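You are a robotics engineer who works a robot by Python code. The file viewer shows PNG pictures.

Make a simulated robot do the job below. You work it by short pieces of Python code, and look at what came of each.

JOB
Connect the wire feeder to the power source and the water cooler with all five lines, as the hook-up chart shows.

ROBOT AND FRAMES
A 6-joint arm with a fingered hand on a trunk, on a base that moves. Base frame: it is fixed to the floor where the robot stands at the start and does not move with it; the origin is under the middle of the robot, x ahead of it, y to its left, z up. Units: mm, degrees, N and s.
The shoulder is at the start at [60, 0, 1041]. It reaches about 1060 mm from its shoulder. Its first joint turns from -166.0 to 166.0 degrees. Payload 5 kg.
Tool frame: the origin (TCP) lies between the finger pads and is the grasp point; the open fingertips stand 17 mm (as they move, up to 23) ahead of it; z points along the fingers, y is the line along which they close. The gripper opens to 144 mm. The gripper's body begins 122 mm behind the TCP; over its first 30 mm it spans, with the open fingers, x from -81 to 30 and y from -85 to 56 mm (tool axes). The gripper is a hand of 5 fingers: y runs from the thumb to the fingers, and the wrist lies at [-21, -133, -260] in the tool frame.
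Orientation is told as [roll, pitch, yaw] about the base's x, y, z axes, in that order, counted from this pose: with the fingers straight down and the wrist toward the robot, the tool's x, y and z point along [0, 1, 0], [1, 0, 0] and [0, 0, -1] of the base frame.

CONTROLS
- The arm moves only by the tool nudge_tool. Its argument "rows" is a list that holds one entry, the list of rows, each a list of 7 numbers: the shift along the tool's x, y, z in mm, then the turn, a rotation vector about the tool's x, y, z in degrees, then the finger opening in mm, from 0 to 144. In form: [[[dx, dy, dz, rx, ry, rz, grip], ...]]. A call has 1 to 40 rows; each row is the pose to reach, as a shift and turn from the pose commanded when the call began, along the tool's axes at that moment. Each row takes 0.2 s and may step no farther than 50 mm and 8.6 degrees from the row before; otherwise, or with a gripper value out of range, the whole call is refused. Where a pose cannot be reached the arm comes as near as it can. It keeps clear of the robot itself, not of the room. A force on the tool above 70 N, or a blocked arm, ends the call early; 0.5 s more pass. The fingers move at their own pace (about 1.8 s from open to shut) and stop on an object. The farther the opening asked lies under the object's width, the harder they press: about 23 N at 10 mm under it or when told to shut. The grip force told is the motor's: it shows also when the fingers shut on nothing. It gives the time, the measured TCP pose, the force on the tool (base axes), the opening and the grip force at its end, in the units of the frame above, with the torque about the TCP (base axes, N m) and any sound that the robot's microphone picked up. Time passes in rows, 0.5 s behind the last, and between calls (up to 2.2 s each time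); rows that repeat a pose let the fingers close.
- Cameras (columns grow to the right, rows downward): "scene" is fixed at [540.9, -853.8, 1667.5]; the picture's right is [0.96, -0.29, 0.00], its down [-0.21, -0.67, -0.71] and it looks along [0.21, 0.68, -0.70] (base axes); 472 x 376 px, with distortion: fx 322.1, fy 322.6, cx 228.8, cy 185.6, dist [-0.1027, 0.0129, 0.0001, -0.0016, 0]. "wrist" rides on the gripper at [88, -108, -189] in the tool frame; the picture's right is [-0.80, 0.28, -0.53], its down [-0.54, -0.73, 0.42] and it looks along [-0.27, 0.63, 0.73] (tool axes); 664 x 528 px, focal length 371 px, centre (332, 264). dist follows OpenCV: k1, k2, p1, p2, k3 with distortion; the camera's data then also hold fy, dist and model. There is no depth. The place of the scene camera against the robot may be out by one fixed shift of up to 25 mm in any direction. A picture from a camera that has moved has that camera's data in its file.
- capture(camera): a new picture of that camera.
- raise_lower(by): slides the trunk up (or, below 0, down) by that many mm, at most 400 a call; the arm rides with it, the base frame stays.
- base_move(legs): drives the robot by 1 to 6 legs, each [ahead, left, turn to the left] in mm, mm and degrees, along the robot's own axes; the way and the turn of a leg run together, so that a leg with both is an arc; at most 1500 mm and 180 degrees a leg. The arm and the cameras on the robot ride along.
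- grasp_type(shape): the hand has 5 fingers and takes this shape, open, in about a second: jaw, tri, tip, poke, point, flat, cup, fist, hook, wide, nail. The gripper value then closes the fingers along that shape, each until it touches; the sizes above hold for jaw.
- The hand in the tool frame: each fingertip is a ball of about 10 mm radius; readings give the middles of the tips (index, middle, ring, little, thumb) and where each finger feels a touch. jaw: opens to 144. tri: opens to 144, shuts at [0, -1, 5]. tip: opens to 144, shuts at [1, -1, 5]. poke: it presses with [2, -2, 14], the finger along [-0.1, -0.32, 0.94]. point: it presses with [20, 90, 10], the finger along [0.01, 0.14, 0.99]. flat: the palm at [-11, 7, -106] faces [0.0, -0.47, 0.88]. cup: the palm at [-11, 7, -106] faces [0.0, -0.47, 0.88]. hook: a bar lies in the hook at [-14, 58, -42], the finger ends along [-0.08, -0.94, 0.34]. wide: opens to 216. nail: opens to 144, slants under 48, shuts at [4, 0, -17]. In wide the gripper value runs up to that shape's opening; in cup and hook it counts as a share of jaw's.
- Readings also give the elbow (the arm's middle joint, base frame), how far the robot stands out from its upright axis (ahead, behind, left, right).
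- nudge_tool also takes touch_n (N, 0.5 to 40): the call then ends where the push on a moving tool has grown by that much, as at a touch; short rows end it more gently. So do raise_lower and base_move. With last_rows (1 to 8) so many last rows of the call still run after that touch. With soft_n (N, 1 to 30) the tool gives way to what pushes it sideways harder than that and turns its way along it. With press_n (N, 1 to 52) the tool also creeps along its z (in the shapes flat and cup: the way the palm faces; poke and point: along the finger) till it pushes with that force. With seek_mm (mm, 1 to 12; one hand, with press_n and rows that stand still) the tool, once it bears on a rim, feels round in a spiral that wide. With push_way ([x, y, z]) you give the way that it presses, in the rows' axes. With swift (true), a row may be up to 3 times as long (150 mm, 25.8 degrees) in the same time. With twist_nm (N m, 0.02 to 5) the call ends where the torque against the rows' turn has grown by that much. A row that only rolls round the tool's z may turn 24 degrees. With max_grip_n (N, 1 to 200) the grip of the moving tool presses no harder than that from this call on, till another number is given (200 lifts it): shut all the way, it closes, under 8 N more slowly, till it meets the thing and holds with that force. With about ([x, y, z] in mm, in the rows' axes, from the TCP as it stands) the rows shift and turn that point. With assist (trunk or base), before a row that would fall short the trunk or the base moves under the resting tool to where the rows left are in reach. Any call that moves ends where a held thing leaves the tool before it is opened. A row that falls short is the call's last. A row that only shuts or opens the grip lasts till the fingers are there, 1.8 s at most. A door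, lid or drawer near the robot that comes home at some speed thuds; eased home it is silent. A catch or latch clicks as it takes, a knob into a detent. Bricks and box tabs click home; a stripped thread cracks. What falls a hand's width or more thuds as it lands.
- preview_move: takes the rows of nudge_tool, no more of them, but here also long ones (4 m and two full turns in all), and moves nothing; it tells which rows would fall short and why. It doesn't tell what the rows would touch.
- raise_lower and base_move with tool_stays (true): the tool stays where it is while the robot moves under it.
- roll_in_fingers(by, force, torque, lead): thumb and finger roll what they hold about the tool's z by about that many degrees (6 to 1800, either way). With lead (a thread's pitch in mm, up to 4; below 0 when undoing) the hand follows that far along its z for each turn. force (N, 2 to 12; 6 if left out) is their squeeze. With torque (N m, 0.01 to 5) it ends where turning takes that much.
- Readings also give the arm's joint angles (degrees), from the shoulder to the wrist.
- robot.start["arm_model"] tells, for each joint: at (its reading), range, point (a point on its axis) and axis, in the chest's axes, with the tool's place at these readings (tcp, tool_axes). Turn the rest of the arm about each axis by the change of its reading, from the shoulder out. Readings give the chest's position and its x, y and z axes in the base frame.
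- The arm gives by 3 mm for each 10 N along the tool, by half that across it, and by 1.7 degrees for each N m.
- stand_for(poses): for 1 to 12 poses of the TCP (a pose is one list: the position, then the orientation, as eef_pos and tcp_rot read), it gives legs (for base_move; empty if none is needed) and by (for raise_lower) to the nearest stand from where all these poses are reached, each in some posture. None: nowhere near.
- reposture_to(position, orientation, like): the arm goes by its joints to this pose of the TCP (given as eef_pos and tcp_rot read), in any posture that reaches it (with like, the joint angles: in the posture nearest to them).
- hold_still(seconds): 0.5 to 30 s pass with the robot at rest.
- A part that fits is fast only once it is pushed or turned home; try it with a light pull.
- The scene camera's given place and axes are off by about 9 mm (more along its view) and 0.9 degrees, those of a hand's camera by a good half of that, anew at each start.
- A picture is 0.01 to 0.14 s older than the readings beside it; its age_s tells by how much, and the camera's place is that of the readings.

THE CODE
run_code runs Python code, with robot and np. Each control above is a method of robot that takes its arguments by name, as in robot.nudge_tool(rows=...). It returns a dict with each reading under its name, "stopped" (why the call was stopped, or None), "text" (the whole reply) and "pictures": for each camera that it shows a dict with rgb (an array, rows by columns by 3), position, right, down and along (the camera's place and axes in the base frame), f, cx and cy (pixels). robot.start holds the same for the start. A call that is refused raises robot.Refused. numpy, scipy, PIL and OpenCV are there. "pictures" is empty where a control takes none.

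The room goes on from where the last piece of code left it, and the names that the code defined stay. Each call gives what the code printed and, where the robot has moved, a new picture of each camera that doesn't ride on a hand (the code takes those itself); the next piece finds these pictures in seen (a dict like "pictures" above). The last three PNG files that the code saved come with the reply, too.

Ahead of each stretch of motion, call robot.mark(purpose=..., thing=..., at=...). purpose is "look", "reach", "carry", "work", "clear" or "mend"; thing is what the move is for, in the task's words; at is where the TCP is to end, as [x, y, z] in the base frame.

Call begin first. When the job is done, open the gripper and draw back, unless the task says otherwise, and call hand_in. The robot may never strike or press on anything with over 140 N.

Request:
begin()

```text
The code runs in /workdir/runs/start0.
time_s: 0.0
eef_pos: [519.6, -146.8, 1229.4]
tcp_rot: [0.0, 0.1, -0.1]
ft_force: [-0.2, -1.1, 0.0]
moment: [0.0, 0.0, -0.01]
grip_width: 143.7
grasp_force: 0.0
shape: jaw
fingertips: [[9.1, 80.7, 4.9], [-16.2, 82.3, 5.7], [-39.0, 83.3, 0.1], [-60.8, 79.7, -26.4], [0.5, -82.6, 2.4]]
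joint angles: [27.3, -12.0, 0.0, 94.1, -4.0, 77.0, -51.7]
elbow: [27.7, 16.8, 1395.7]
trunk travel left (down, up): [-450.0, 140.0]
robot x, y, heading: [-3.8, 0.0, 0.1]
stands out: [626.0, 319.0, 319.0, 319.0]
chest position: [0.8, 0.4, 1041.2]
chest axes: [[1.0, 0.0, -0.0004], [0.0, 1.0, -0.0001], [0.0004, 0.0001, 1.0]]
at 0 s; pictures: scene
```

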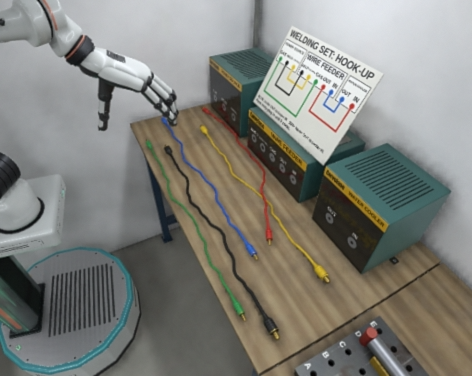

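```python
import numpy as np, cv2, json
from PIL import Image
print({k:(v if k!='pictures' else None) for k,v in robot.start.items()})
r=robot.capture(camera="scene"); p=r['pictures']['scene']; S0=p
print({k:v for k,v in p.items() if k!='rgb'})
Image.fromarray(p['rgb']).resize((472*3,376*3),Image.LANCZOS).save('scene.png')
r=robot.capture(camera="wrist"); p=r['pictures']['wrist']; W0=p
print({k:v for k,v in p.items() if k!='rgb'})
Image.fromarray(p['rgb']).resize((664*2,528*2),Image.LANCZOS).save('wrist.png')
print(r['text'])
```

```text
{'stopped': None, 'text': 'time_s: 0.0\neef_pos: [519.6, -146.8, 1229.4]\ntcp_rot: [0.0, 0.1, -0.1]\nft_force: [-0.2, -1.1, 0.0]\nmoment: [0.0, 0.0, -0.01]\ngrip_width: 143.7\ngrasp_force: 0.0\nshape: jaw\nfingertips: [[9.1, 80.7, 4.9], [-16.2, 82.3, 5.7], [-39.0, 83.3, 0.1], [-60.8, 79.7, -26.4], [0.5, -82.6, 2.4]]\njoint angles: [27.3, -12.0, 0.0, 94.1, -4.0, 77.0, -51.7]\nelbow: [27.7, 16.8, 1395.7]\ntrunk travel left (down, up): [-450.0, 140.0]\nrobot x, y, heading: [-3.8, 0.0, 0.1]\nstands out: [626.0, 319.0, 319.0, 319.0]\nchest position: [0.8, 0.4, 1041.2]\nchest axes: [[1.0, 0.0, -0.0004], [0.0, 1.0, -0.0001], [0.0004, 0.0001, 1.0]]', 'time_s': 0.0, 'eef_pos': [519.6, -146.8, 1229.4], 'tcp_rot': [0.0, 0.1, -0.1], 'ft_force': [-0.2, -1.1, 0.0], 'moment': [0.0, 0.0, -0.01], 'grip_width': 143.7, 'grasp_force': 0.0, 'shape': 'jaw', 'fingertips': [[9.1, 80.7, 4.9], [-16.2, 82.3, 5.7], [-39.0, 83.3, 0.1], [-60.8, 79.7, -26.4], [0.5, -82.6, 2.4]], 'joint angles': [27.3, -12.0, 0.0, 94.1, -4.0, 77.0, -51.7], 'elbow': [27.7, 16.8, 1395.7], 'trunk travel left (down, up)': [-450.0, 140.0], 'robot x, y, heading': [-3.8, 0.0, 0.1], 'stands out': [626.0, 319.0, 319.0, 319.0], 'chest position': [0.8, 0.4, 1041.2], 'chest axes': [[1.0, 0.0, -0.0004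], [0.0, 1.0, -0.0001], [0.0004, 0.0001, 1.0]], 'pictures': None, 'arm_model': {'at': [27.33, -12.05, 0.0, 94.07, -3.99, 77.01, -51.74], 'range': [[-164.0, 164.0], [-84.0, 118.0], [0.0, 0.0], [2.0, 147.0], [-164.0, 164.0], [-164.0, 164.0], [-172.0, 172.0]], 'point': [[59.6, -0.1, -171.4], [59.6, -0.1, 0.3], [39.9, 10.1, 104.0], [27.9, 16.2, 354.4], [138.5, -41.0, 411.4], [383.9, -167.8, 450.2], [426.1, -167.8, 394.3]], 'axis': [[0.0004, 0.0001, -1.0], [0.4591, 0.8884, 0.0003], [0.0, 0.0, 0.0], [0.4591, 0.8884, 0.0003], [0.8797, -0.4547, 0.1392], [0.8441, 0.5362, 0.0101], [0.6022, -0.0001, -0.7983]], 'slides': [False, False, False, False, False, False, False], 'tcp': [517.4, -146.6, 190.1], 'tool_axes': [[0.0001, 1.0, 0.0], [1.0, -0.0001, 0.0005], [0.0005, 0.0, -1.0]]}}
{'position': array([ 540.9, -853.8, 1667.5]), 'right': array([ 0.9558, -0.2941,  0.    ]), 'down': array([-0.2062, -0.6702, -0.7129]), 'along': array([ 0.2097,  0.6814, -0.7012]), 'f': 322.1, 'cx': 228.8, 'cy': 185.6, 'fy': 322.6, 'dist': array([-1.027e-01,  1.290e-02,  1.000e-04, -1.600e-03,  0.000e+00]), 'model': 'radial', 'age_s': 0.09}
{'position': array([ 411.4,  -58.8, 1418.6]), 'right': array([ 0.2839, -0.797 ,  0.533 ]), 'down': array([-0.726 , -0.5419, -0.4236]), 'along': array([ 0.6264, -0.2667, -0.7324]), 'f': 371.4, 'cx': 332.0, 'cy': 264.0, 'age_s': 0.111}
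taken
at 0 s; pictures: scene.png, wrist.png
```

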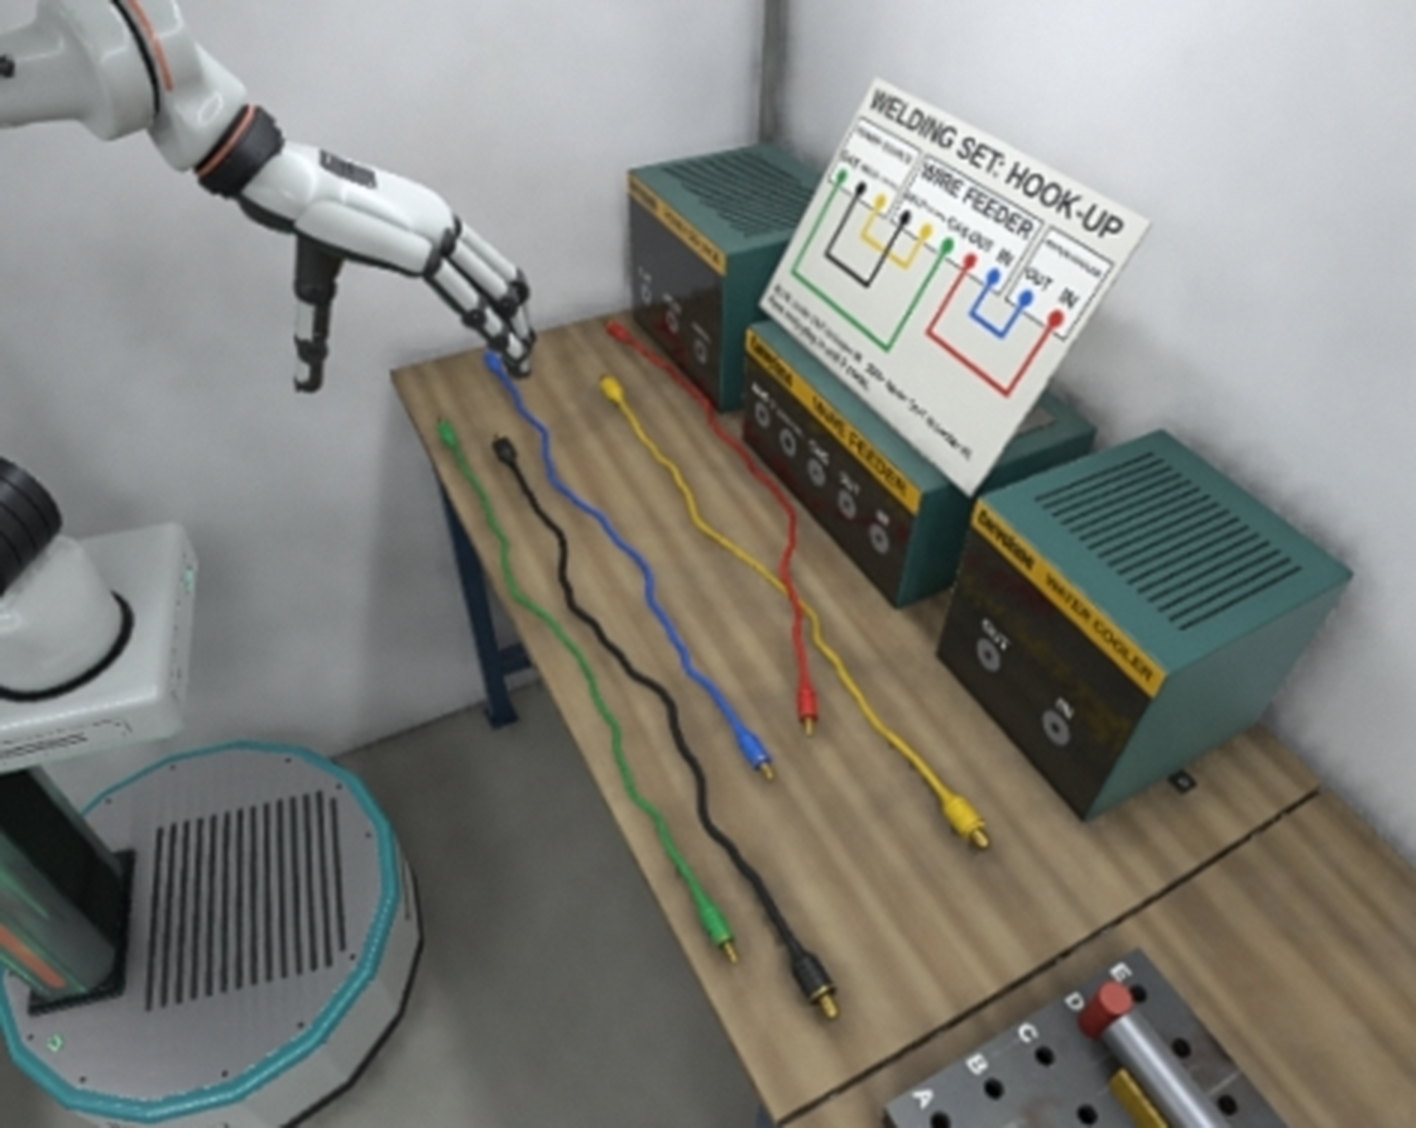

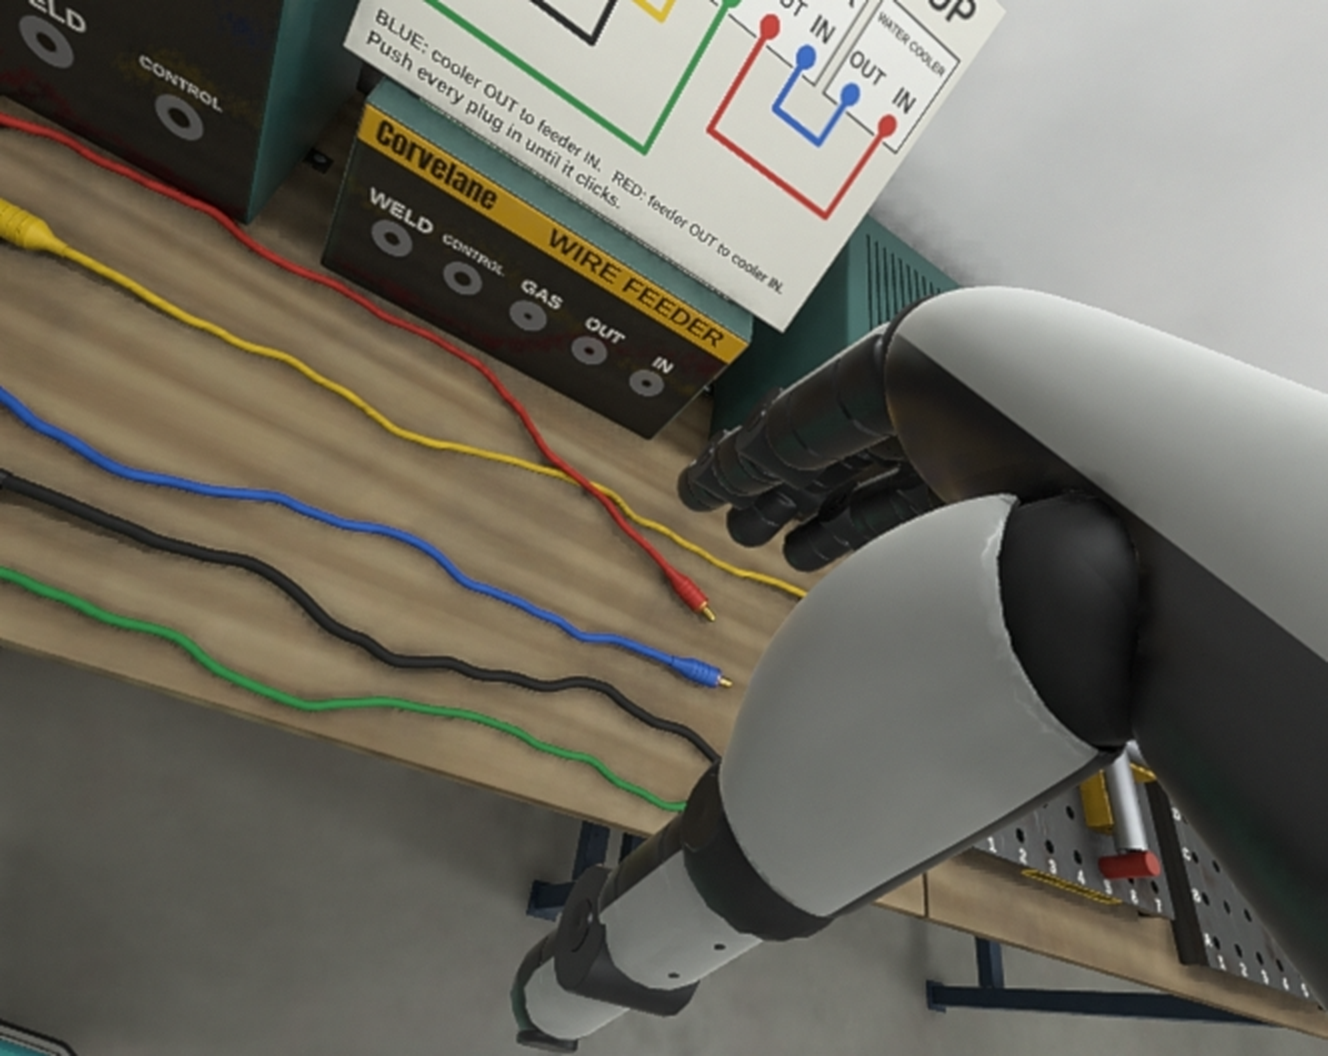

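```python
def crop(p,x0,y0,x1,y1,s,name,grid=True,gamma=1.0):
    im=p['rgb'][y0:y1,x0:x1].astype(np.float32)/255
    im=(np.clip(im,0,1)**gamma*255).astype(np.uint8)
    im=cv2.resize(im,None,fx=s,fy=s,interpolation=cv2.INTER_CUBIC)
    if grid:
        st=10 if s>=5 else 20
        for x in range((x0//st+1)*st,x1,st):
            X=int((x-x0+0.5)*s); cv2.line(im,(X,0),(X,8),(255,255,0),1); cv2.putText(im,str(x),(X-12,20),cv2.FONT_HERSHEY_SIMPLEX,0.38,(255,255,0),1)
        for y in range((y0//st+1)*st,y1,st):
            Y=int((y-y0+0.5)*s); cv2.line(im,(0,Y),(8,Y),(255,255,0),1); cv2.putText(im,str(y),(10,Y+4),cv2.FONT_HERSHEY_SIMPLEX,0.38,(255,255,0),1)
    Image.fromarray(im).save(name)
crop(S0,120,10,400,190,5,'a.png',gamma=0.8)
crop(S0,190,170,400,360,6,'b.png',gamma=0.8)
crop(W0,0,0,420,360,3,'c.png',gamma=0.8)
```

```text
at 0 s; pictures: a.png, b.png, c.png
```

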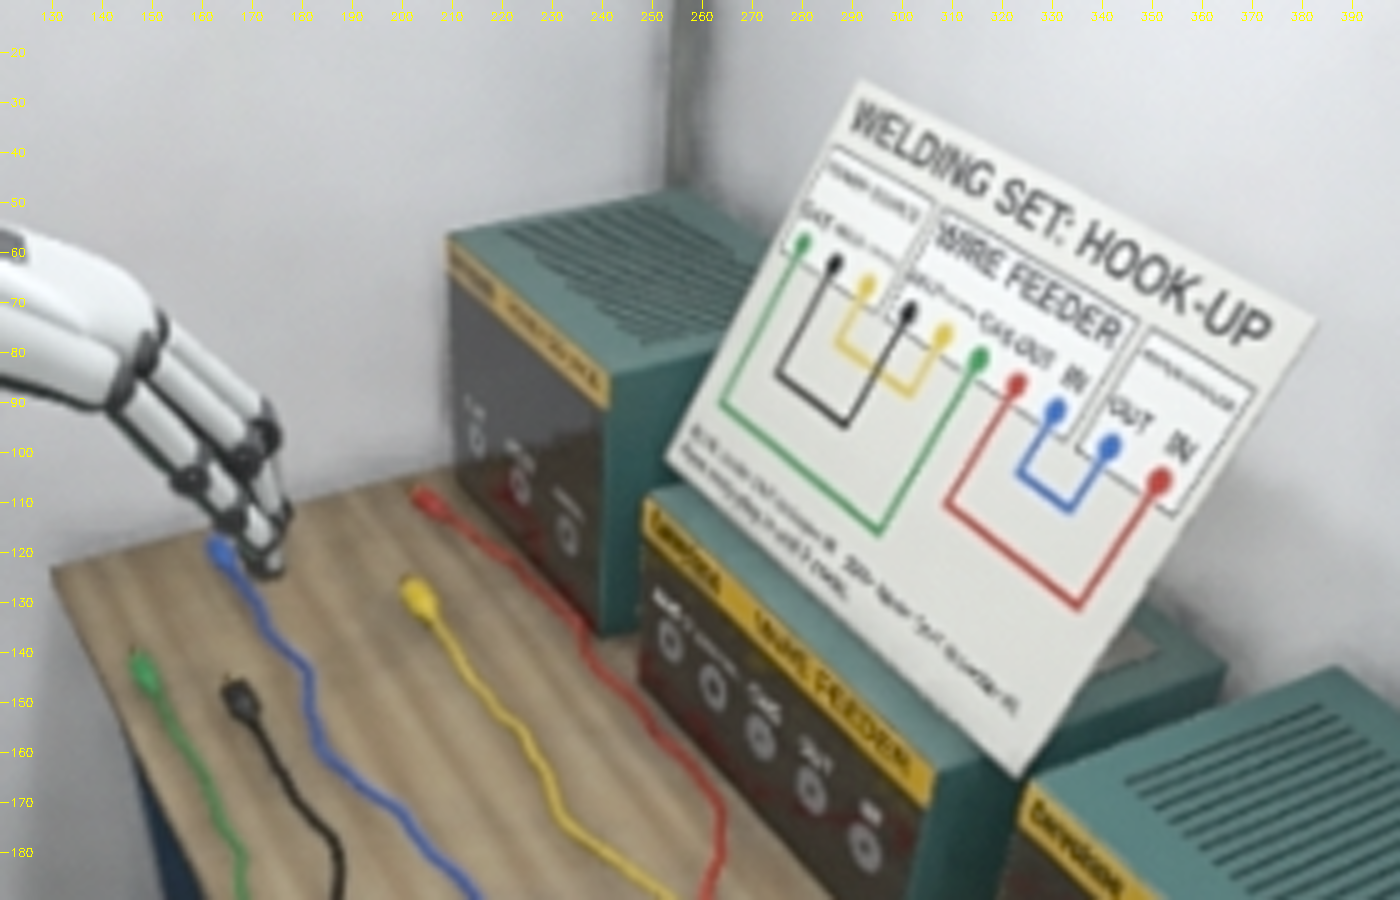

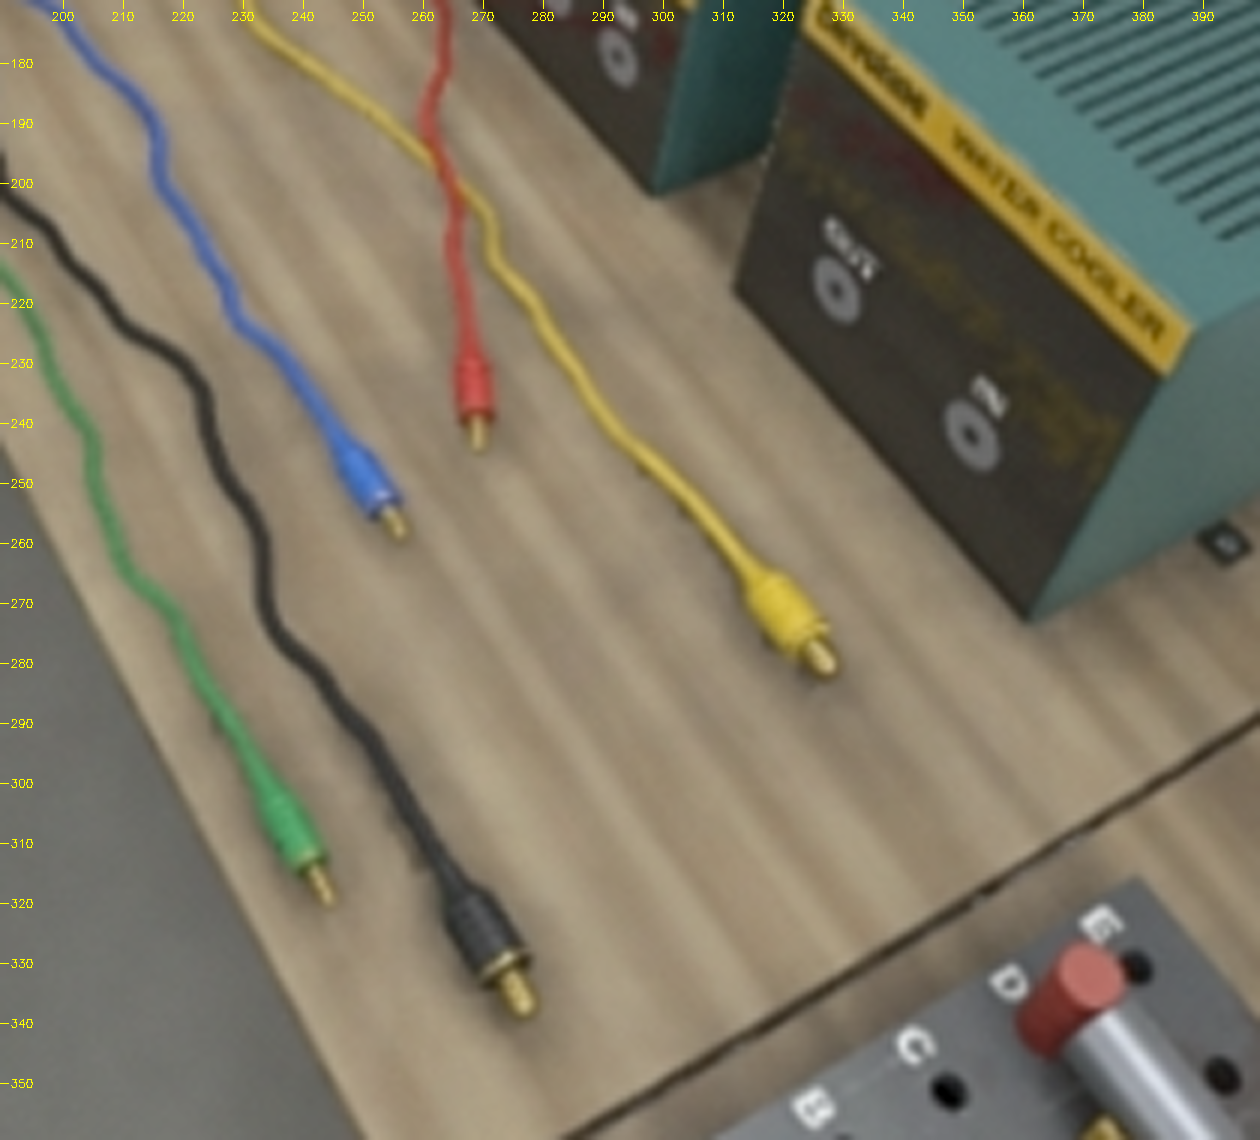

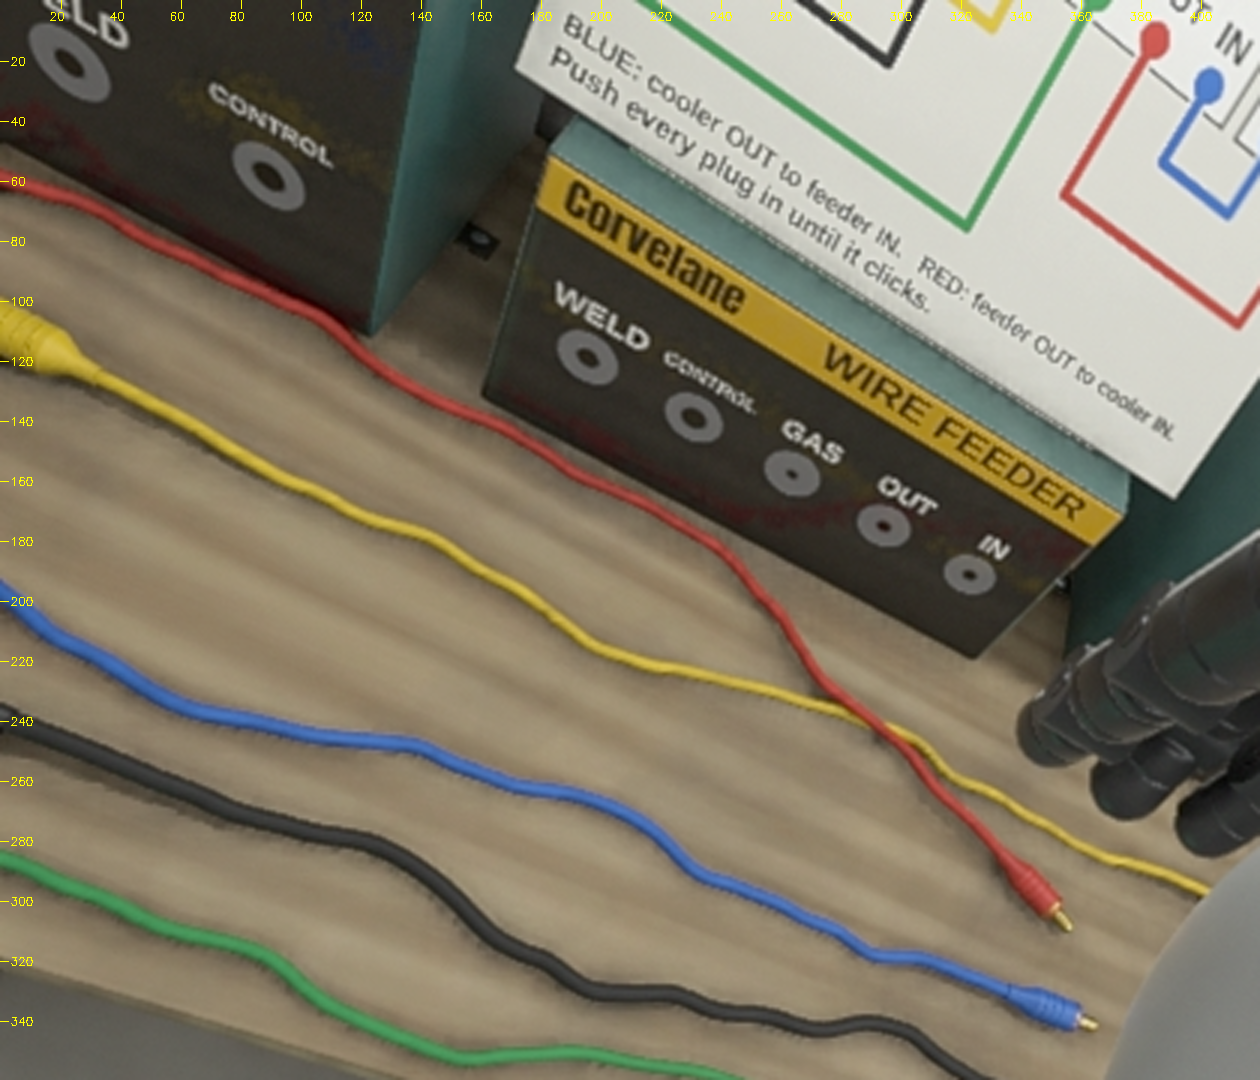

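```python
from scipy.spatial.transform import Rotation as Rot
def ray(p,u,v):
    f=p['f']; fy=p.get('fy',f)
    if 'dist' in p and p['dist'] is not None:
        K=np.array([[f,0,p['cx']],[0,fy,p['cy']],[0,0,1.]])
        x,y=cv2.undistortPoints(np.array([[[u,v]]],float),K,np.array(p['dist'],float))[0,0]
    else:
        x,y=(u-p['cx'])/f,(v-p['cy'])/fy
    d=x*np.array(p['right'])+y*np.array(p['down'])+np.array(p['along'])
    return np.array(p['position'],float),d/np.linalg.norm(d)
def proj(p,X):
    X=np.atleast_2d(X)-np.array(p['position'])
    c=np.stack([X@p['right'],X@p['down'],X@p['along']],1)
    x=c[:,0]/c[:,2]; y=c[:,1]/c[:,2]
    if 'dist' in p and p['dist'] is not None:
        k1,k2,p1,p2,k3=p['dist']; r2=x*x+y*y; s=1+k1*r2+k2*r2*r2+k3*r2**3
        x,y=x*s+2*p1*x*y+p2*(r2+2*x*x), y*s+p1*(r2+2*y*y)+2*p2*x*y
    return np.stack([p['f']*x+p['cx'],p.get('fy',p['f'])*y+p['cy']],1).squeeze()
def tri(rays):
    A=np.zeros((3,3));b=np.zeros(3)
    for o,d in rays:
        M=np.eye(3)-np.outer(d,d);A+=M;b+=M@o
    X=np.linalg.solve(A,b)
    return X,[float(np.linalg.norm(np.cross(X-o,d))) for o,d in rays]
def onz(p,u,v,z):
    o,d=ray(p,u,v); return o+d*(z-o[2])/d[2]
def onx(p,u,v,x):
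    o,d=ray(p,u,v); return o+d*(x-o[0])/d[0]
np.set_printoptions(precision=1,suppress=True,linewidth=170)
def A(x,y): return (120+x/5-0.5,10+y/5-0.5)
def B(x,y): return (190+x/6-0.5,170+y/6-0.5)
def C(x,y): return (x/3-0.5,y/3-0.5)
M={'psWELD':(A(521,487),C(70,63)),'psCTRL':(A(567,536),C(269,175)),'fWELD':(A(670,641),C(588,357)),'fCTRL':(A(713,687),C(694,417)),'fGAS':(A(761,736),C(792,473)),'fOUT':(A(811,790),C(884,526)),'fIN':(A(864,847),C(969,574)),
'fBR':(B(655,196),C(974,659)),'fBL':(A(639,680),C(483,396)),'psBR':(A(603,638),C(371,336)),'redtip':(B(479,449),C(1071,929)),'bluetip':(B(403,539),C(1098,1025)),'chartBL':(A(665,458),C(515,68)),'chartBR':(A(1018,779),C(1174,498)),
'green_corner':(A(879,533),C(967,229)),'red_corner':(A(948,505),C(1065,195)),'red_corner2':(A(1079,607),C(1240,326)),'fTR':(A(936,772),C(1126,511)),'fTL':(A(644,500),C(549,153))}
for k,(a,b) in M.items():
    X,e=tri([ray(S0,*a),ray(W0,*b)]); print(k,X,np.round(e,1))
```

```text
psWELD [890.7 357.6 919.5] [1.4 1.4]
psCTRL [904.5 265.7 922.1] [1.7 1.7]
fWELD [934.2  95.7 923.4] [0.7 0.7]
fCTRL [944.7  30.6 924.4] [0.9 0.9]
fGAS [956.8 -33.8 924.1] [0.5 0.5]
fOUT [967.7 -99.  924.1] [0.6 0.6]
fIN [ 978.6 -163.1  924.3] [0.9 0.9]
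fBR [ 991.4 -209.8  851.5] [0.2 0.2]
fBL [928.1 143.  851.6] [0.2 0.2]
psBR [918.6 209.1 849.9] [0.2 0.2]
redtip [ 826.4 -346.6  859.3] [0.8 0.8]
bluetip [ 771.7 -385.   860.4] [1.7 1.7]
chartBL [ 956.1  181.7 1033.7] [1.2 1.2]
chartBR [1030.2 -237.7 1034. ] [0.8 0.8]
green_corner [1023.1  -40.5 1088. ] [0.4 0.4]
red_corner [1050.6  -73.9 1125.3] [1. 1.]
red_corner2 [1071.2 -200.4 1126.6] [0.5 0.5]
fTR [ 989.4 -211.5 1029.8] [2.2 2.2]
fTL [ 926.1  143.2 1025.7] [2.9 2.9]
at 0 s; pictures: none, as the robot has not moved
```

```python
def topview(p,z,x0,x1,y0,y1,s,name=None,gamma=0.8,step=50):
    # image: up = +x, left = +y
    xs=np.arange(x1,x0,-1/s); ys=np.arange(y1,y0,-1/s)
    YY,XX=np.meshgrid(ys,xs)
    P=np.stack([XX.ravel(),YY.ravel(),np.full(XX.size,z)],1)
    uv=proj(p,P).reshape(XX.shape+(2,)).astype(np.float32)
    dep=((P-p['position'])@p['along']).reshape(XX.shape)
    uv[dep<10]=-10
    im=cv2.remap(p['rgb'],uv[...,0],uv[...,1],cv2.INTER_CUBIC)
    im=((im/255.)**gamma*255).astype(np.uint8).copy()
    for x in np.arange(np.ceil(x0/step)*step,x1,step):
        Y=int((x1-x)*s); cv2.putText(im,str(int(x)),(2,Y+4),cv2.FONT_HERSHEY_SIMPLEX,0.4,(255,255,0),1)
        for y in np.arange(np.ceil(y0/step)*step,y1,step):
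            X=int((y1-y)*s); cv2.drawMarker(im,(X,Y),(0,255,255),cv2.MARKER_CROSS,5,1)
    for y in np.arange(np.ceil(y0/step)*step,y1,step):
        X=int((y1-y)*s); cv2.putText(im,str(int(y)),(X-14,12),cv2.FONT_HERSHEY_SIMPLEX,0.4,(255,255,0),1)
    if name: Image.fromarray(im).save(name)
    return im
topview(S0,860,450,1250,-750,700,1.05,'a.png');
topview(W0,860,450,1250,-750,700,1.05,'b.png');
n=np.array([0.9857,0.1686,0]); 
def onplane(p,u,v,P0,n):
    o,d=ray(p,u,v); return o+d*((P0-o)@n)/(d@n)
P0=np.array([956.8,-33.8,924])
for k,uv in {'psGAS':A(477,441),'psWELD':A(521,487),'psCTRL':A(567,536),'cOUT':B(837,289),'cIN':B(971,434),'cBL':B(735,292),'cBR':B(1030,624),'cTR':B(1195,330)}.items():
    print(k,onplane(S0,*uv,P0,n), onz(S0,*uv,924), onz(S0,*uv,851))
```

```text
psGAS [874.3 448.3 918.1] [871.7 438.1 924. ] [904.2 564.9 851. ]
psWELD [889.9 357.1 918.4] [887.3 348.  924. ] [921.3 466.  851. ]
psCTRL [904.9 269.4 917.9] [902.  260.3 924. ] [937.5 369.7 851. ]
cOUT [1011.4 -353.3  925.4] [1012.3 -352.3  924. ] [1058.6 -303.1  851. ]
cIN [1028.4 -452.4  925.8] [1029.6 -451.4  924. ] [1077.6 -411.9  851. ]
cBL [1000.7 -290.5  855. ] [ 961.7 -338.3  924. ] [1003.  -287.7  851. ]
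cBR [1040.3 -522.   858.4] [ 999.8 -548.9  924. ] [1044.9 -518.9  851. ]
cTR [1040.2 -521.7 1081.7] [1174.6 -432.3  924. ] [1236.9 -390.9  851. ]
at 0 s; pictures: a.png, b.png
```

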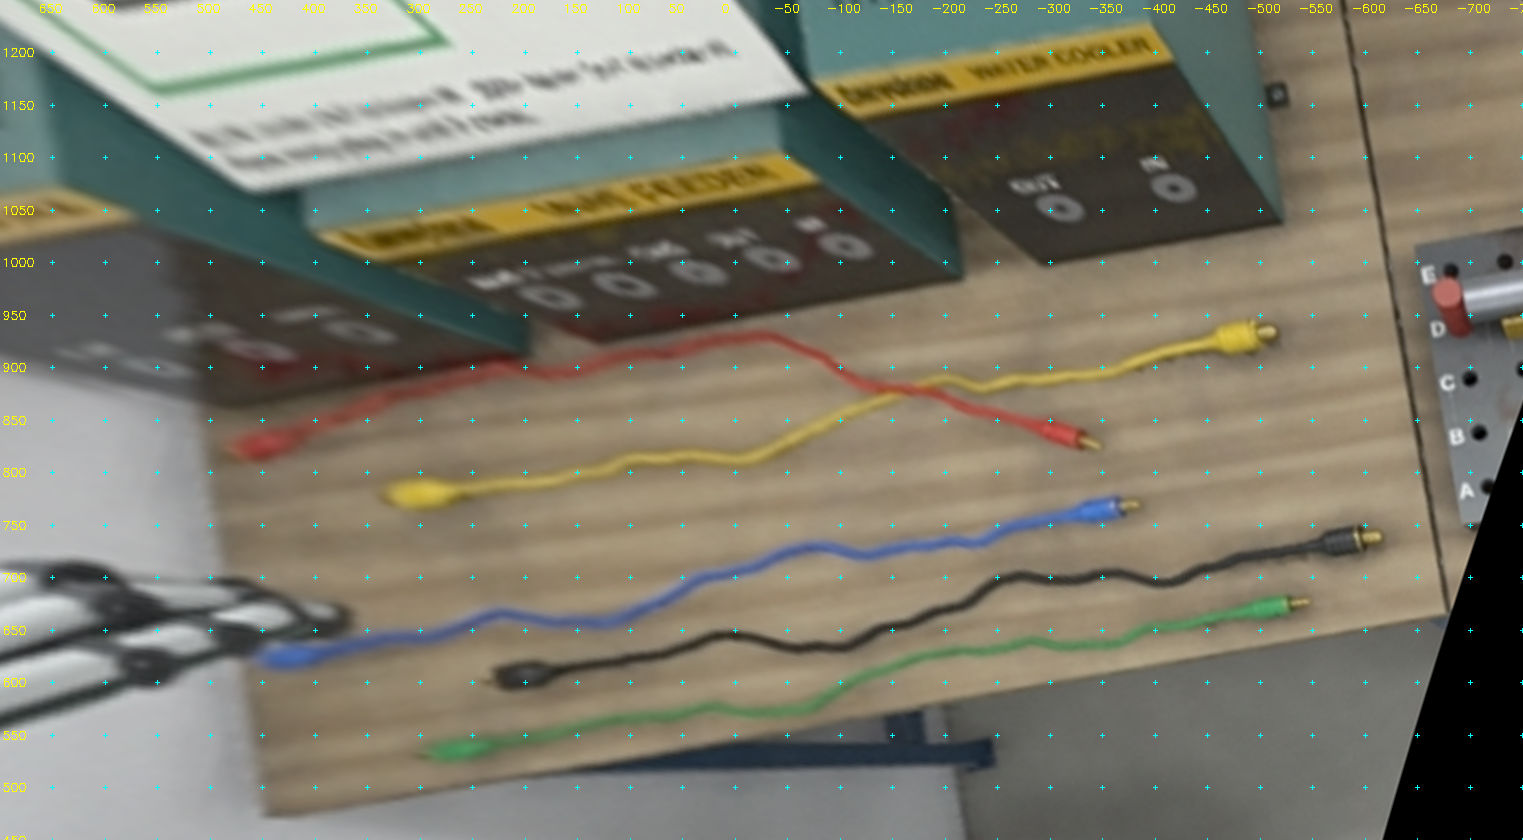

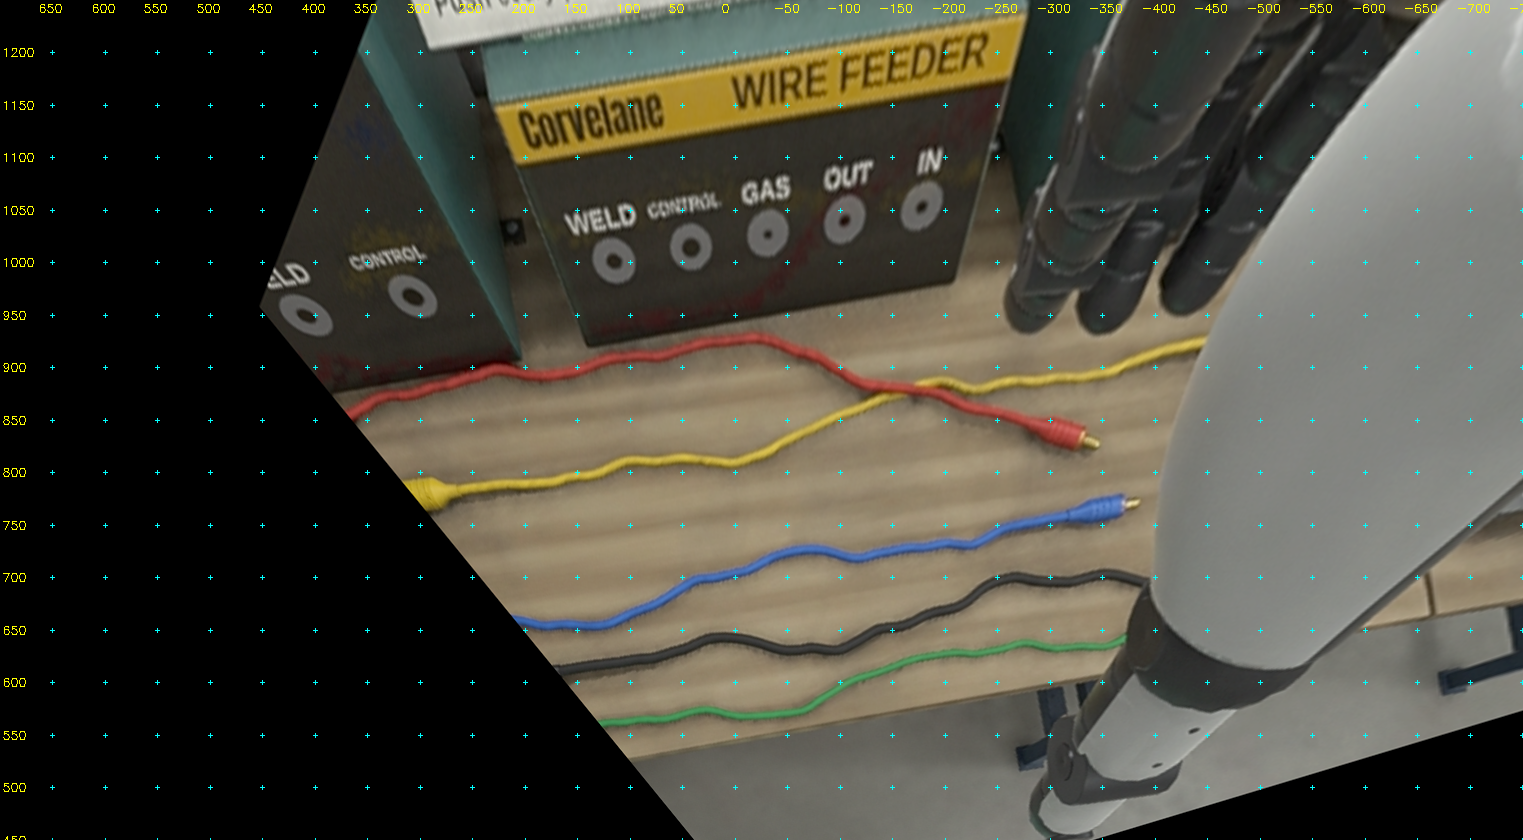

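```python
from scipy.optimize import least_squares
AM=robot.start['arm_model']
q0=np.array(AM['at']); PT=np.array(AM['point']); AX=np.array(AM['axis']); RG=np.array(AM['range'])
IDX=[0,1,3,4,5,6]
Rt0=np.array(AM['tool_axes']).T; pt0=np.array(AM['tcp'])
def fk(q,chest=np.array([0.8,0.4,1041.2]),Rc=np.eye(3),pts=False):
    R=np.eye(3);t=np.zeros(3);out=[]
    for i in IDX:
        out.append(chest+Rc@(R@PT[i]+t))
        a=AX[i]/np.linalg.norm(AX[i]); Ri=Rot.from_rotvec(a*np.radians(q[i]-q0[i])).as_matrix()
        t=t+R@(PT[i]-Ri@PT[i]); R=R@Ri
    p=chest+Rc@(R@pt0+t); Rr=Rc@R@Rt0
    return (p,Rr,np.array(out)) if pts else (p,Rr)
def ik(p,R,qi,chest=np.array([0.8,0.4,1041.2]),Rc=np.eye(3)):
    def f(x):
        q=np.zeros(7);q[IDX]=x;pp,RR=fk(q,chest,Rc)
        return np.r_[pp-p,300*Rot.from_matrix(RR@R.T).as_rotvec()]
    lo=RG[IDX,0];hi=RG[IDX,1]
    s=least_squares(f,np.clip(np.array(qi)[IDX],lo+.1,hi-.1),bounds=(lo,hi))
    q=np.zeros(7);q[IDX]=s.x;return q,np.linalg.norm(s.fun)
RB=np.array([[0,1,0],[1,0,0],[0,0,-1.]]).T
def rpy2R(r): return Rot.from_euler('xyz',r,degrees=True).as_matrix()@RB
def R2rpy(R): return Rot.from_matrix(R@RB.T).as_euler('xyz',degrees=True)
def Rg(head,tilt,side=1,roll=0):
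    # plug pin heading (deg); side=+1: pin toward tool +x, -1: toward tool -x; fingers lean toward the pin by tilt
    h=np.radians(head);t=np.radians(tilt)
    a=np.array([np.cos(h),np.sin(h),0]);up=np.array([0,0,1.])
    z=a*np.sin(t)-up*np.cos(t); x=side*(a*np.cos(t)+up*np.sin(t)); y=np.cross(z,x)
    return Rot.from_rotvec(a*np.radians(roll)).as_matrix()@np.stack([x,y,z],1)
PSI=9.7; U=np.array([np.cos(np.radians(PSI)),np.sin(np.radians(PSI)),0]); V=np.array([-U[1],U[0],0])
SOCK={'psGAS':[874.5,448,924],'psWELD':[890,357,924],'psCTRL':[905,266,924],'fWELD':[934.2,95.7,924],'fCTRL':[945,30.6,924],'fGAS':[956.5,-33.8,924],'fOUT':[967.7,-99,924],'fIN':[978.6,-163.1,924],'cOUT':[1011.4,-353,924],'cIN':[1028.4,-452,924]}
SOCK={k:np.array(v,float) for k,v in SOCK.items()}
PL={'redL':([822,450,861],110),'yelL':([778,300,864],92),'bluL':([625,425,861],95),'blkL':([605,205,864],100),'grnL':([535,270,861],97),
'redR':([835,-315,861],-105),'yelR':([928,-478,864],-80),'bluR':([767,-355,861],-80),'blkR':([735,-578,864],-82),'grnR':([672,-512,861],-80)}
def path_ik(p0,R0,p1,R1,q,n=12,**k):
    rv=Rot.from_matrix(R1@R0.T).as_rotvec();E=0
    for s in np.linspace(0,1,n)[1:]:
        q,e=ik(p0+(p1-p0)*s,Rot.from_rotvec(rv*s).as_matrix()@R0,q,**k);E=max(E,e)
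    return q,E
ps,Rs=fk(q0)
for k,(p,h) in PL.items():
    for side in ([1] if k[-1]=='L' else [-1]):
        q,e=path_ik(ps,Rs,np.array(p,float),Rg(h,40,side),q0); print(k,side,q,round(e,1))
for k,p in SOCK.items():
    for side in (1,-1):
        q,e=path_ik(ps,Rs,p-20*U,Rg(PSI,40,side),q0); print(k,side,q,round(e,1))
print(fk(q0,pts=True))
```

```text
redL 1 [-18.3  65.6   0.   44.8  42.9  46.9 -34.4] 0.0
yelL 1 [-10.7  41.    0.   89.   77.6  28.6 -58. ] 0.0
bluL 1 [-27.2  29.1   0.  110.2 119.3  20.2 -87.8] 0.0
blkL 1 [ -0.1  22.    0.  121.3  82.3  43.7 -88. ] 0.0
grnL 1 [-11.1  13.9   0.  134.5 105.9  36.3 -98.1] 0.0
redR -1 [ 11.1  54.6   0.   60.9 -72.7  45.7  18.7] 0.0
yelR -1 [ 26.5  81.7   0.   11.8 -14.8  37.3 -57.4] 20.7
bluR -1 [ 22.7  38.    0.   90.2 -93.1   7.1  40. ] 0.0
blkR -1 [ 40.6  52.2   0.   64.7  26.5  14.8 -92.7] 0.0
grnR -1 [  40.4   38.1    0.    89.9   86.7    9.1 -151.8] 0.0
psGAS 1 [-42.4  79.1   0.   11.8 -81.2  95.5 111.7] 28.2
psGAS -1 [ -23.3   57.7    0.    46.3   34.5   46.2 -129.4] 0.0
psWELD 1 [-36.8  70.    0.   27.6 -79.1  89.  116.1] 0.0
psWELD -1 [ -16.    53.5    0.    53.6   39.4   50.1 -141.1] 0.0
psCTRL 1 [-30.3  57.    0.   51.3 -77.2  74.7 126.7] 0.0
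psCTRL -1 [  -8.6   52.4    0.    55.6   40.1   56.3 -149.7] 0.0
fWELD 1 [-16.5  48.4   0.   66.6 -75.9  57.2 131.1] 0.0
fWELD -1 [   5.1   58.6    0.    44.6   33.8   72.7 -159.5] 0.0
fCTRL 1 [-10.9  47.5   0.   68.2 -74.9  51.6 130.2] 0.0
fCTRL -1 [  10.    65.5    0.    32.1   29.1   81.6 -160.9] 0.0
fGAS 1 [ -5.3  47.9   0.   67.5 -72.9  46.6 127.6] 0.0
fGAS -1 [  14.5   76.7    0.    11.8   23.7   91.8 -160.6] 9.2
fOUT 1 [  0.2  49.4   0.   64.8 -69.5  42.1 123.1] 0.0
fOUT -1 [  18.7   77.1    0.    11.8   24.4   92.2 -164.2] 30.3
fIN 1 [  5.4  52.2   0.   59.9 -64.2  38.8 116.3] 0.0
fIN -1 [  22.5   77.5    0.    11.8   25.3   91.9 -167.3] 53.8
cOUT 1 [ 19.4  78.8   0.   11.8 -37.3  47.8  73.8] 5.6
cOUT -1 [  31.6   79.1    0.    10.6   28.    86.6 -172. ] 138.5
cIN 1 [ 25.5  80.3   0.   11.8 -30.7  38.6  70.8] 50.7
cIN -1 [  35.2   80.     0.     9.8   29.4   81.8 -172. ] 190.0
(array([ 518.2, -146.2, 1231.3]), array([[ 0.,  1.,  0.],
       [ 1., -0.,  0.],
       [ 0.,  0., -1.]]), array([[  60.4,    0.3,  869.8],
       [  60.4,    0.3, 1041.5],
       [  28.7,   16.6, 1395.6],
       [ 139.3,  -40.6, 1452.6],
       [ 384.7, -167.4, 1491.4],
       [ 426.9, -167.4, 1435.5]]))
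at 0 s; pictures: none, as the robot has not moved
```

```python
robot.mark(purpose="reach",thing="red line, left plug",at=[822,450,861])
r=robot.grasp_type(shape="tip"); print(r['text'])
W1=robot.capture(camera="wrist")['pictures']['wrist']; S1=robot.capture(camera="scene")['pictures']['scene']
crop(W1,0,0,664,528,2,'a.png',gamma=0.7); crop(S1,40,20,220,150,7,'b.png')
```

```text
time_s: 0.9
eef_pos: [519.5, -146.8, 1229.5]
tcp_rot: [-0.1, 0.1, -0.2]
ft_force: [0.3, 0.5, 0.1]
moment: [-0.01, -0.02, -0.03]
grip_width: 140.2
grasp_force: 0.0
shape: tip
fingertips: [[1.2, 75.8, 5.8], [-12.7, -5.1, -60.2], [-35.6, -10.5, -75.5], [-51.7, -12.5, -78.4], [0.5, -82.6, 2.4]]
joint angles: [27.3, -12.1, 0.0, 94.1, -4.0, 76.9, -51.6]
elbow: [27.7, 16.8, 1395.7]
trunk travel left (down, up): [-450.0, 140.0]
robot x, y, heading: [-3.8, 0.0, 0.1]
stands out: [608.0, 319.0, 319.0, 319.0]
chest position: [0.7, 0.4, 1041.2]
chest axes: [[1.0, 0.0, -0.0003], [0.0, 1.0, -0.0001], [0.0003, 0.0001, 1.0]]
at 1 s; pictures: scene, a.png, b.png
```

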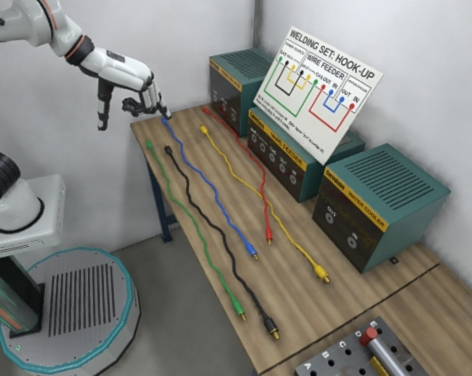

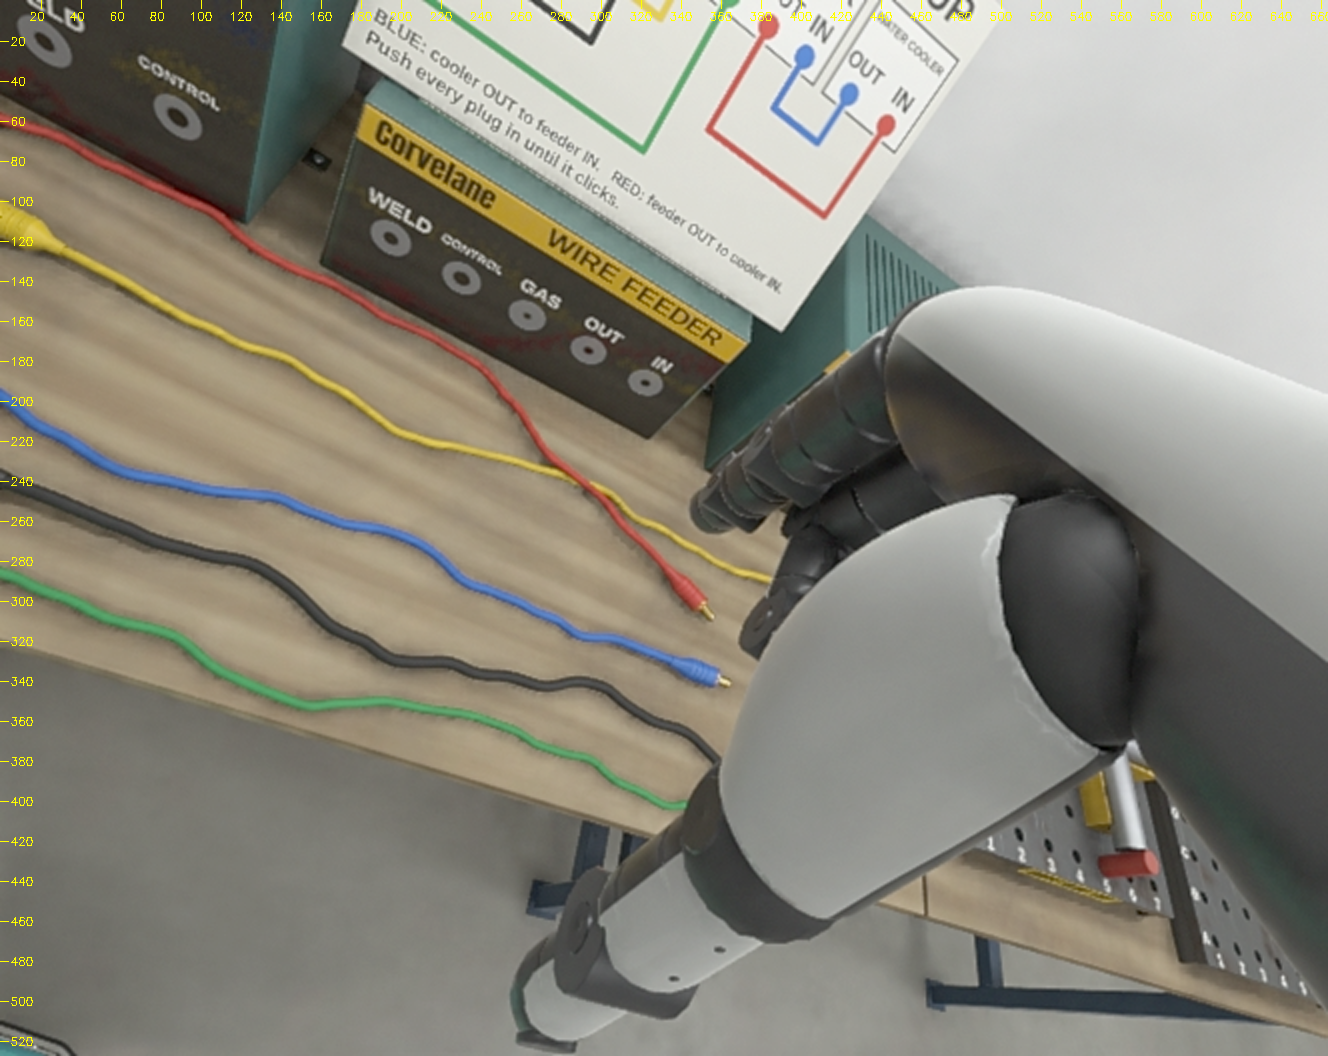

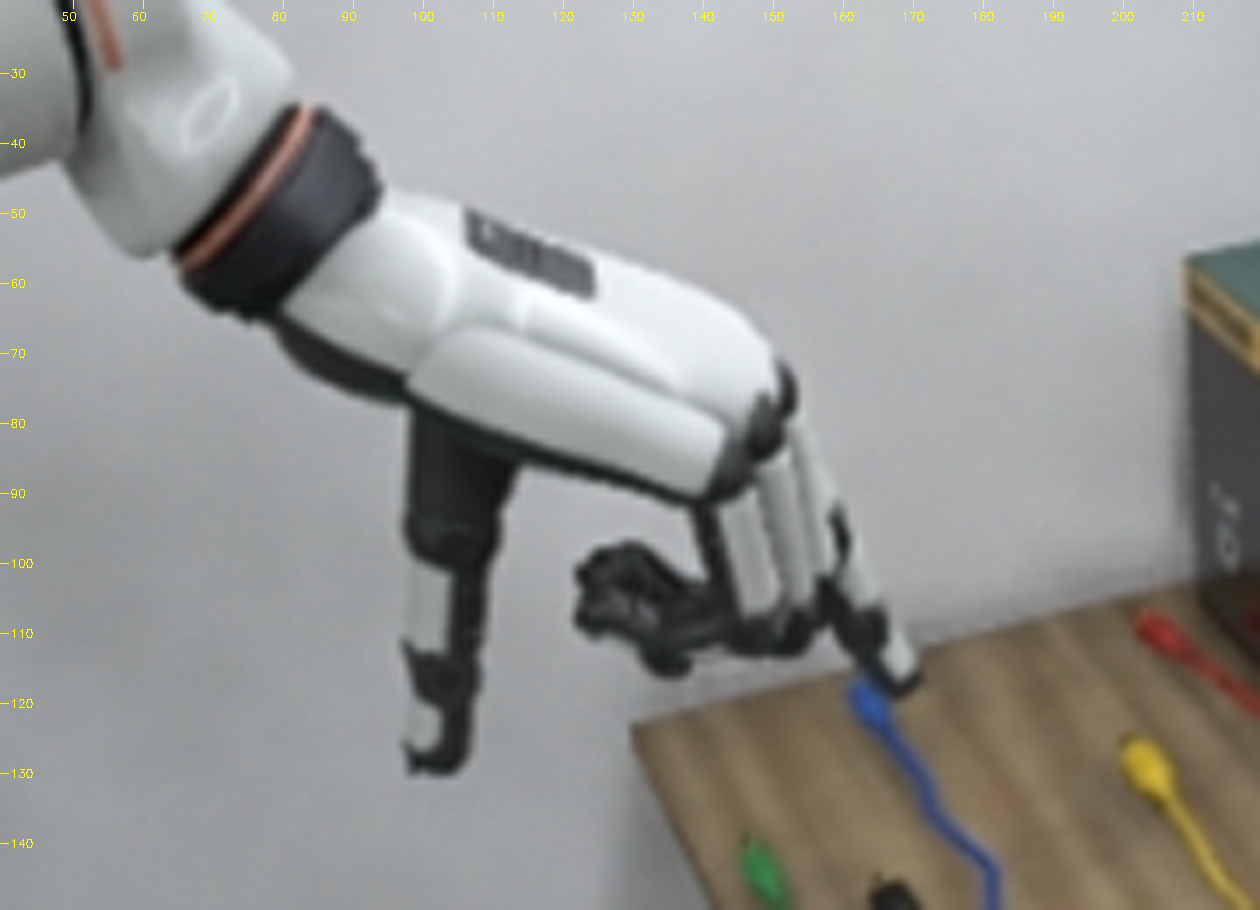

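```python
def pose(r): return np.array(r['eef_pos'],float),rpy2R(r['tcp_rot'])
p,R=pose(r)
for t in r['fingertips']: print(t,proj(S1,p+R@np.array(t)),proj(W1,p+R@np.array(t)))
print('wrist',proj(S1,p+R@np.array([-21,-133,-260])))
im=cv2.resize(S1['rgb'][60:140,90:185],None,fx=13,fy=13,interpolation=cv2.INTER_CUBIC).copy()
def dr(t,c,s=''):
    u,v=proj(S1,p+R@np.array(t,float)); X,Y=int((u-90+.5)*13),int((v-60+.5)*13); cv2.circle(im,(X,Y),4,c,-1); cv2.putText(im,s,(X+5,Y),cv2.FONT_HERSHEY_SIMPLEX,0.4,c,1)
for t in r['fingertips']: dr(t,(255,0,0))
for y in (-20,0,20,40,60):
    for z in (-100,-80,-60,-40,-20): dr([-62,y,z],(0,255,0),f'{y},{z}')
Image.fromarray(im).save('a.png')
im=cv2.resize(W1['rgb'],None,fx=2,fy=2,interpolation=cv2.INTER_CUBIC).copy()
def dw(t,c,s=''):
    u,v=proj(W1,p+R@np.array(t,float)); X,Y=int((u+.5)*2),int((v+.5)*2); cv2.circle(im,(X,Y),3,c,-1); cv2.putText(im,s,(X+5,Y),cv2.FONT_HERSHEY_SIMPLEX,0.4,c,1)
for t in r['fingertips']: dw(t,(255,0,0))
for s in (-60,-40,-20,0,20,40):
    dw([s*.82,0,5+s*.57],(0,255,0),str(s)); dw([-s*.82,0,5+s*.57],(255,255,0),str(s))
Image.fromarray(im).save('b.png')
```

```text
[1.2, 75.8, 5.8] [166.7 118.3] [355.  259.1]
[-12.7, -5.1, -60.2] [129.4 103. ] [413.2 332.5]
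[-35.6, -10.5, -75.5] [126.3 102.3] [469.2 356.4]
[-51.7, -12.5, -78.4] [125.5 104.8] [497.3 374.6]
[0.5, -82.6, 2.4] [102.2 128.3] [279.7 491.3]
wrist [40.1 22.6]
at 1 s; pictures: a.png, b.png
```

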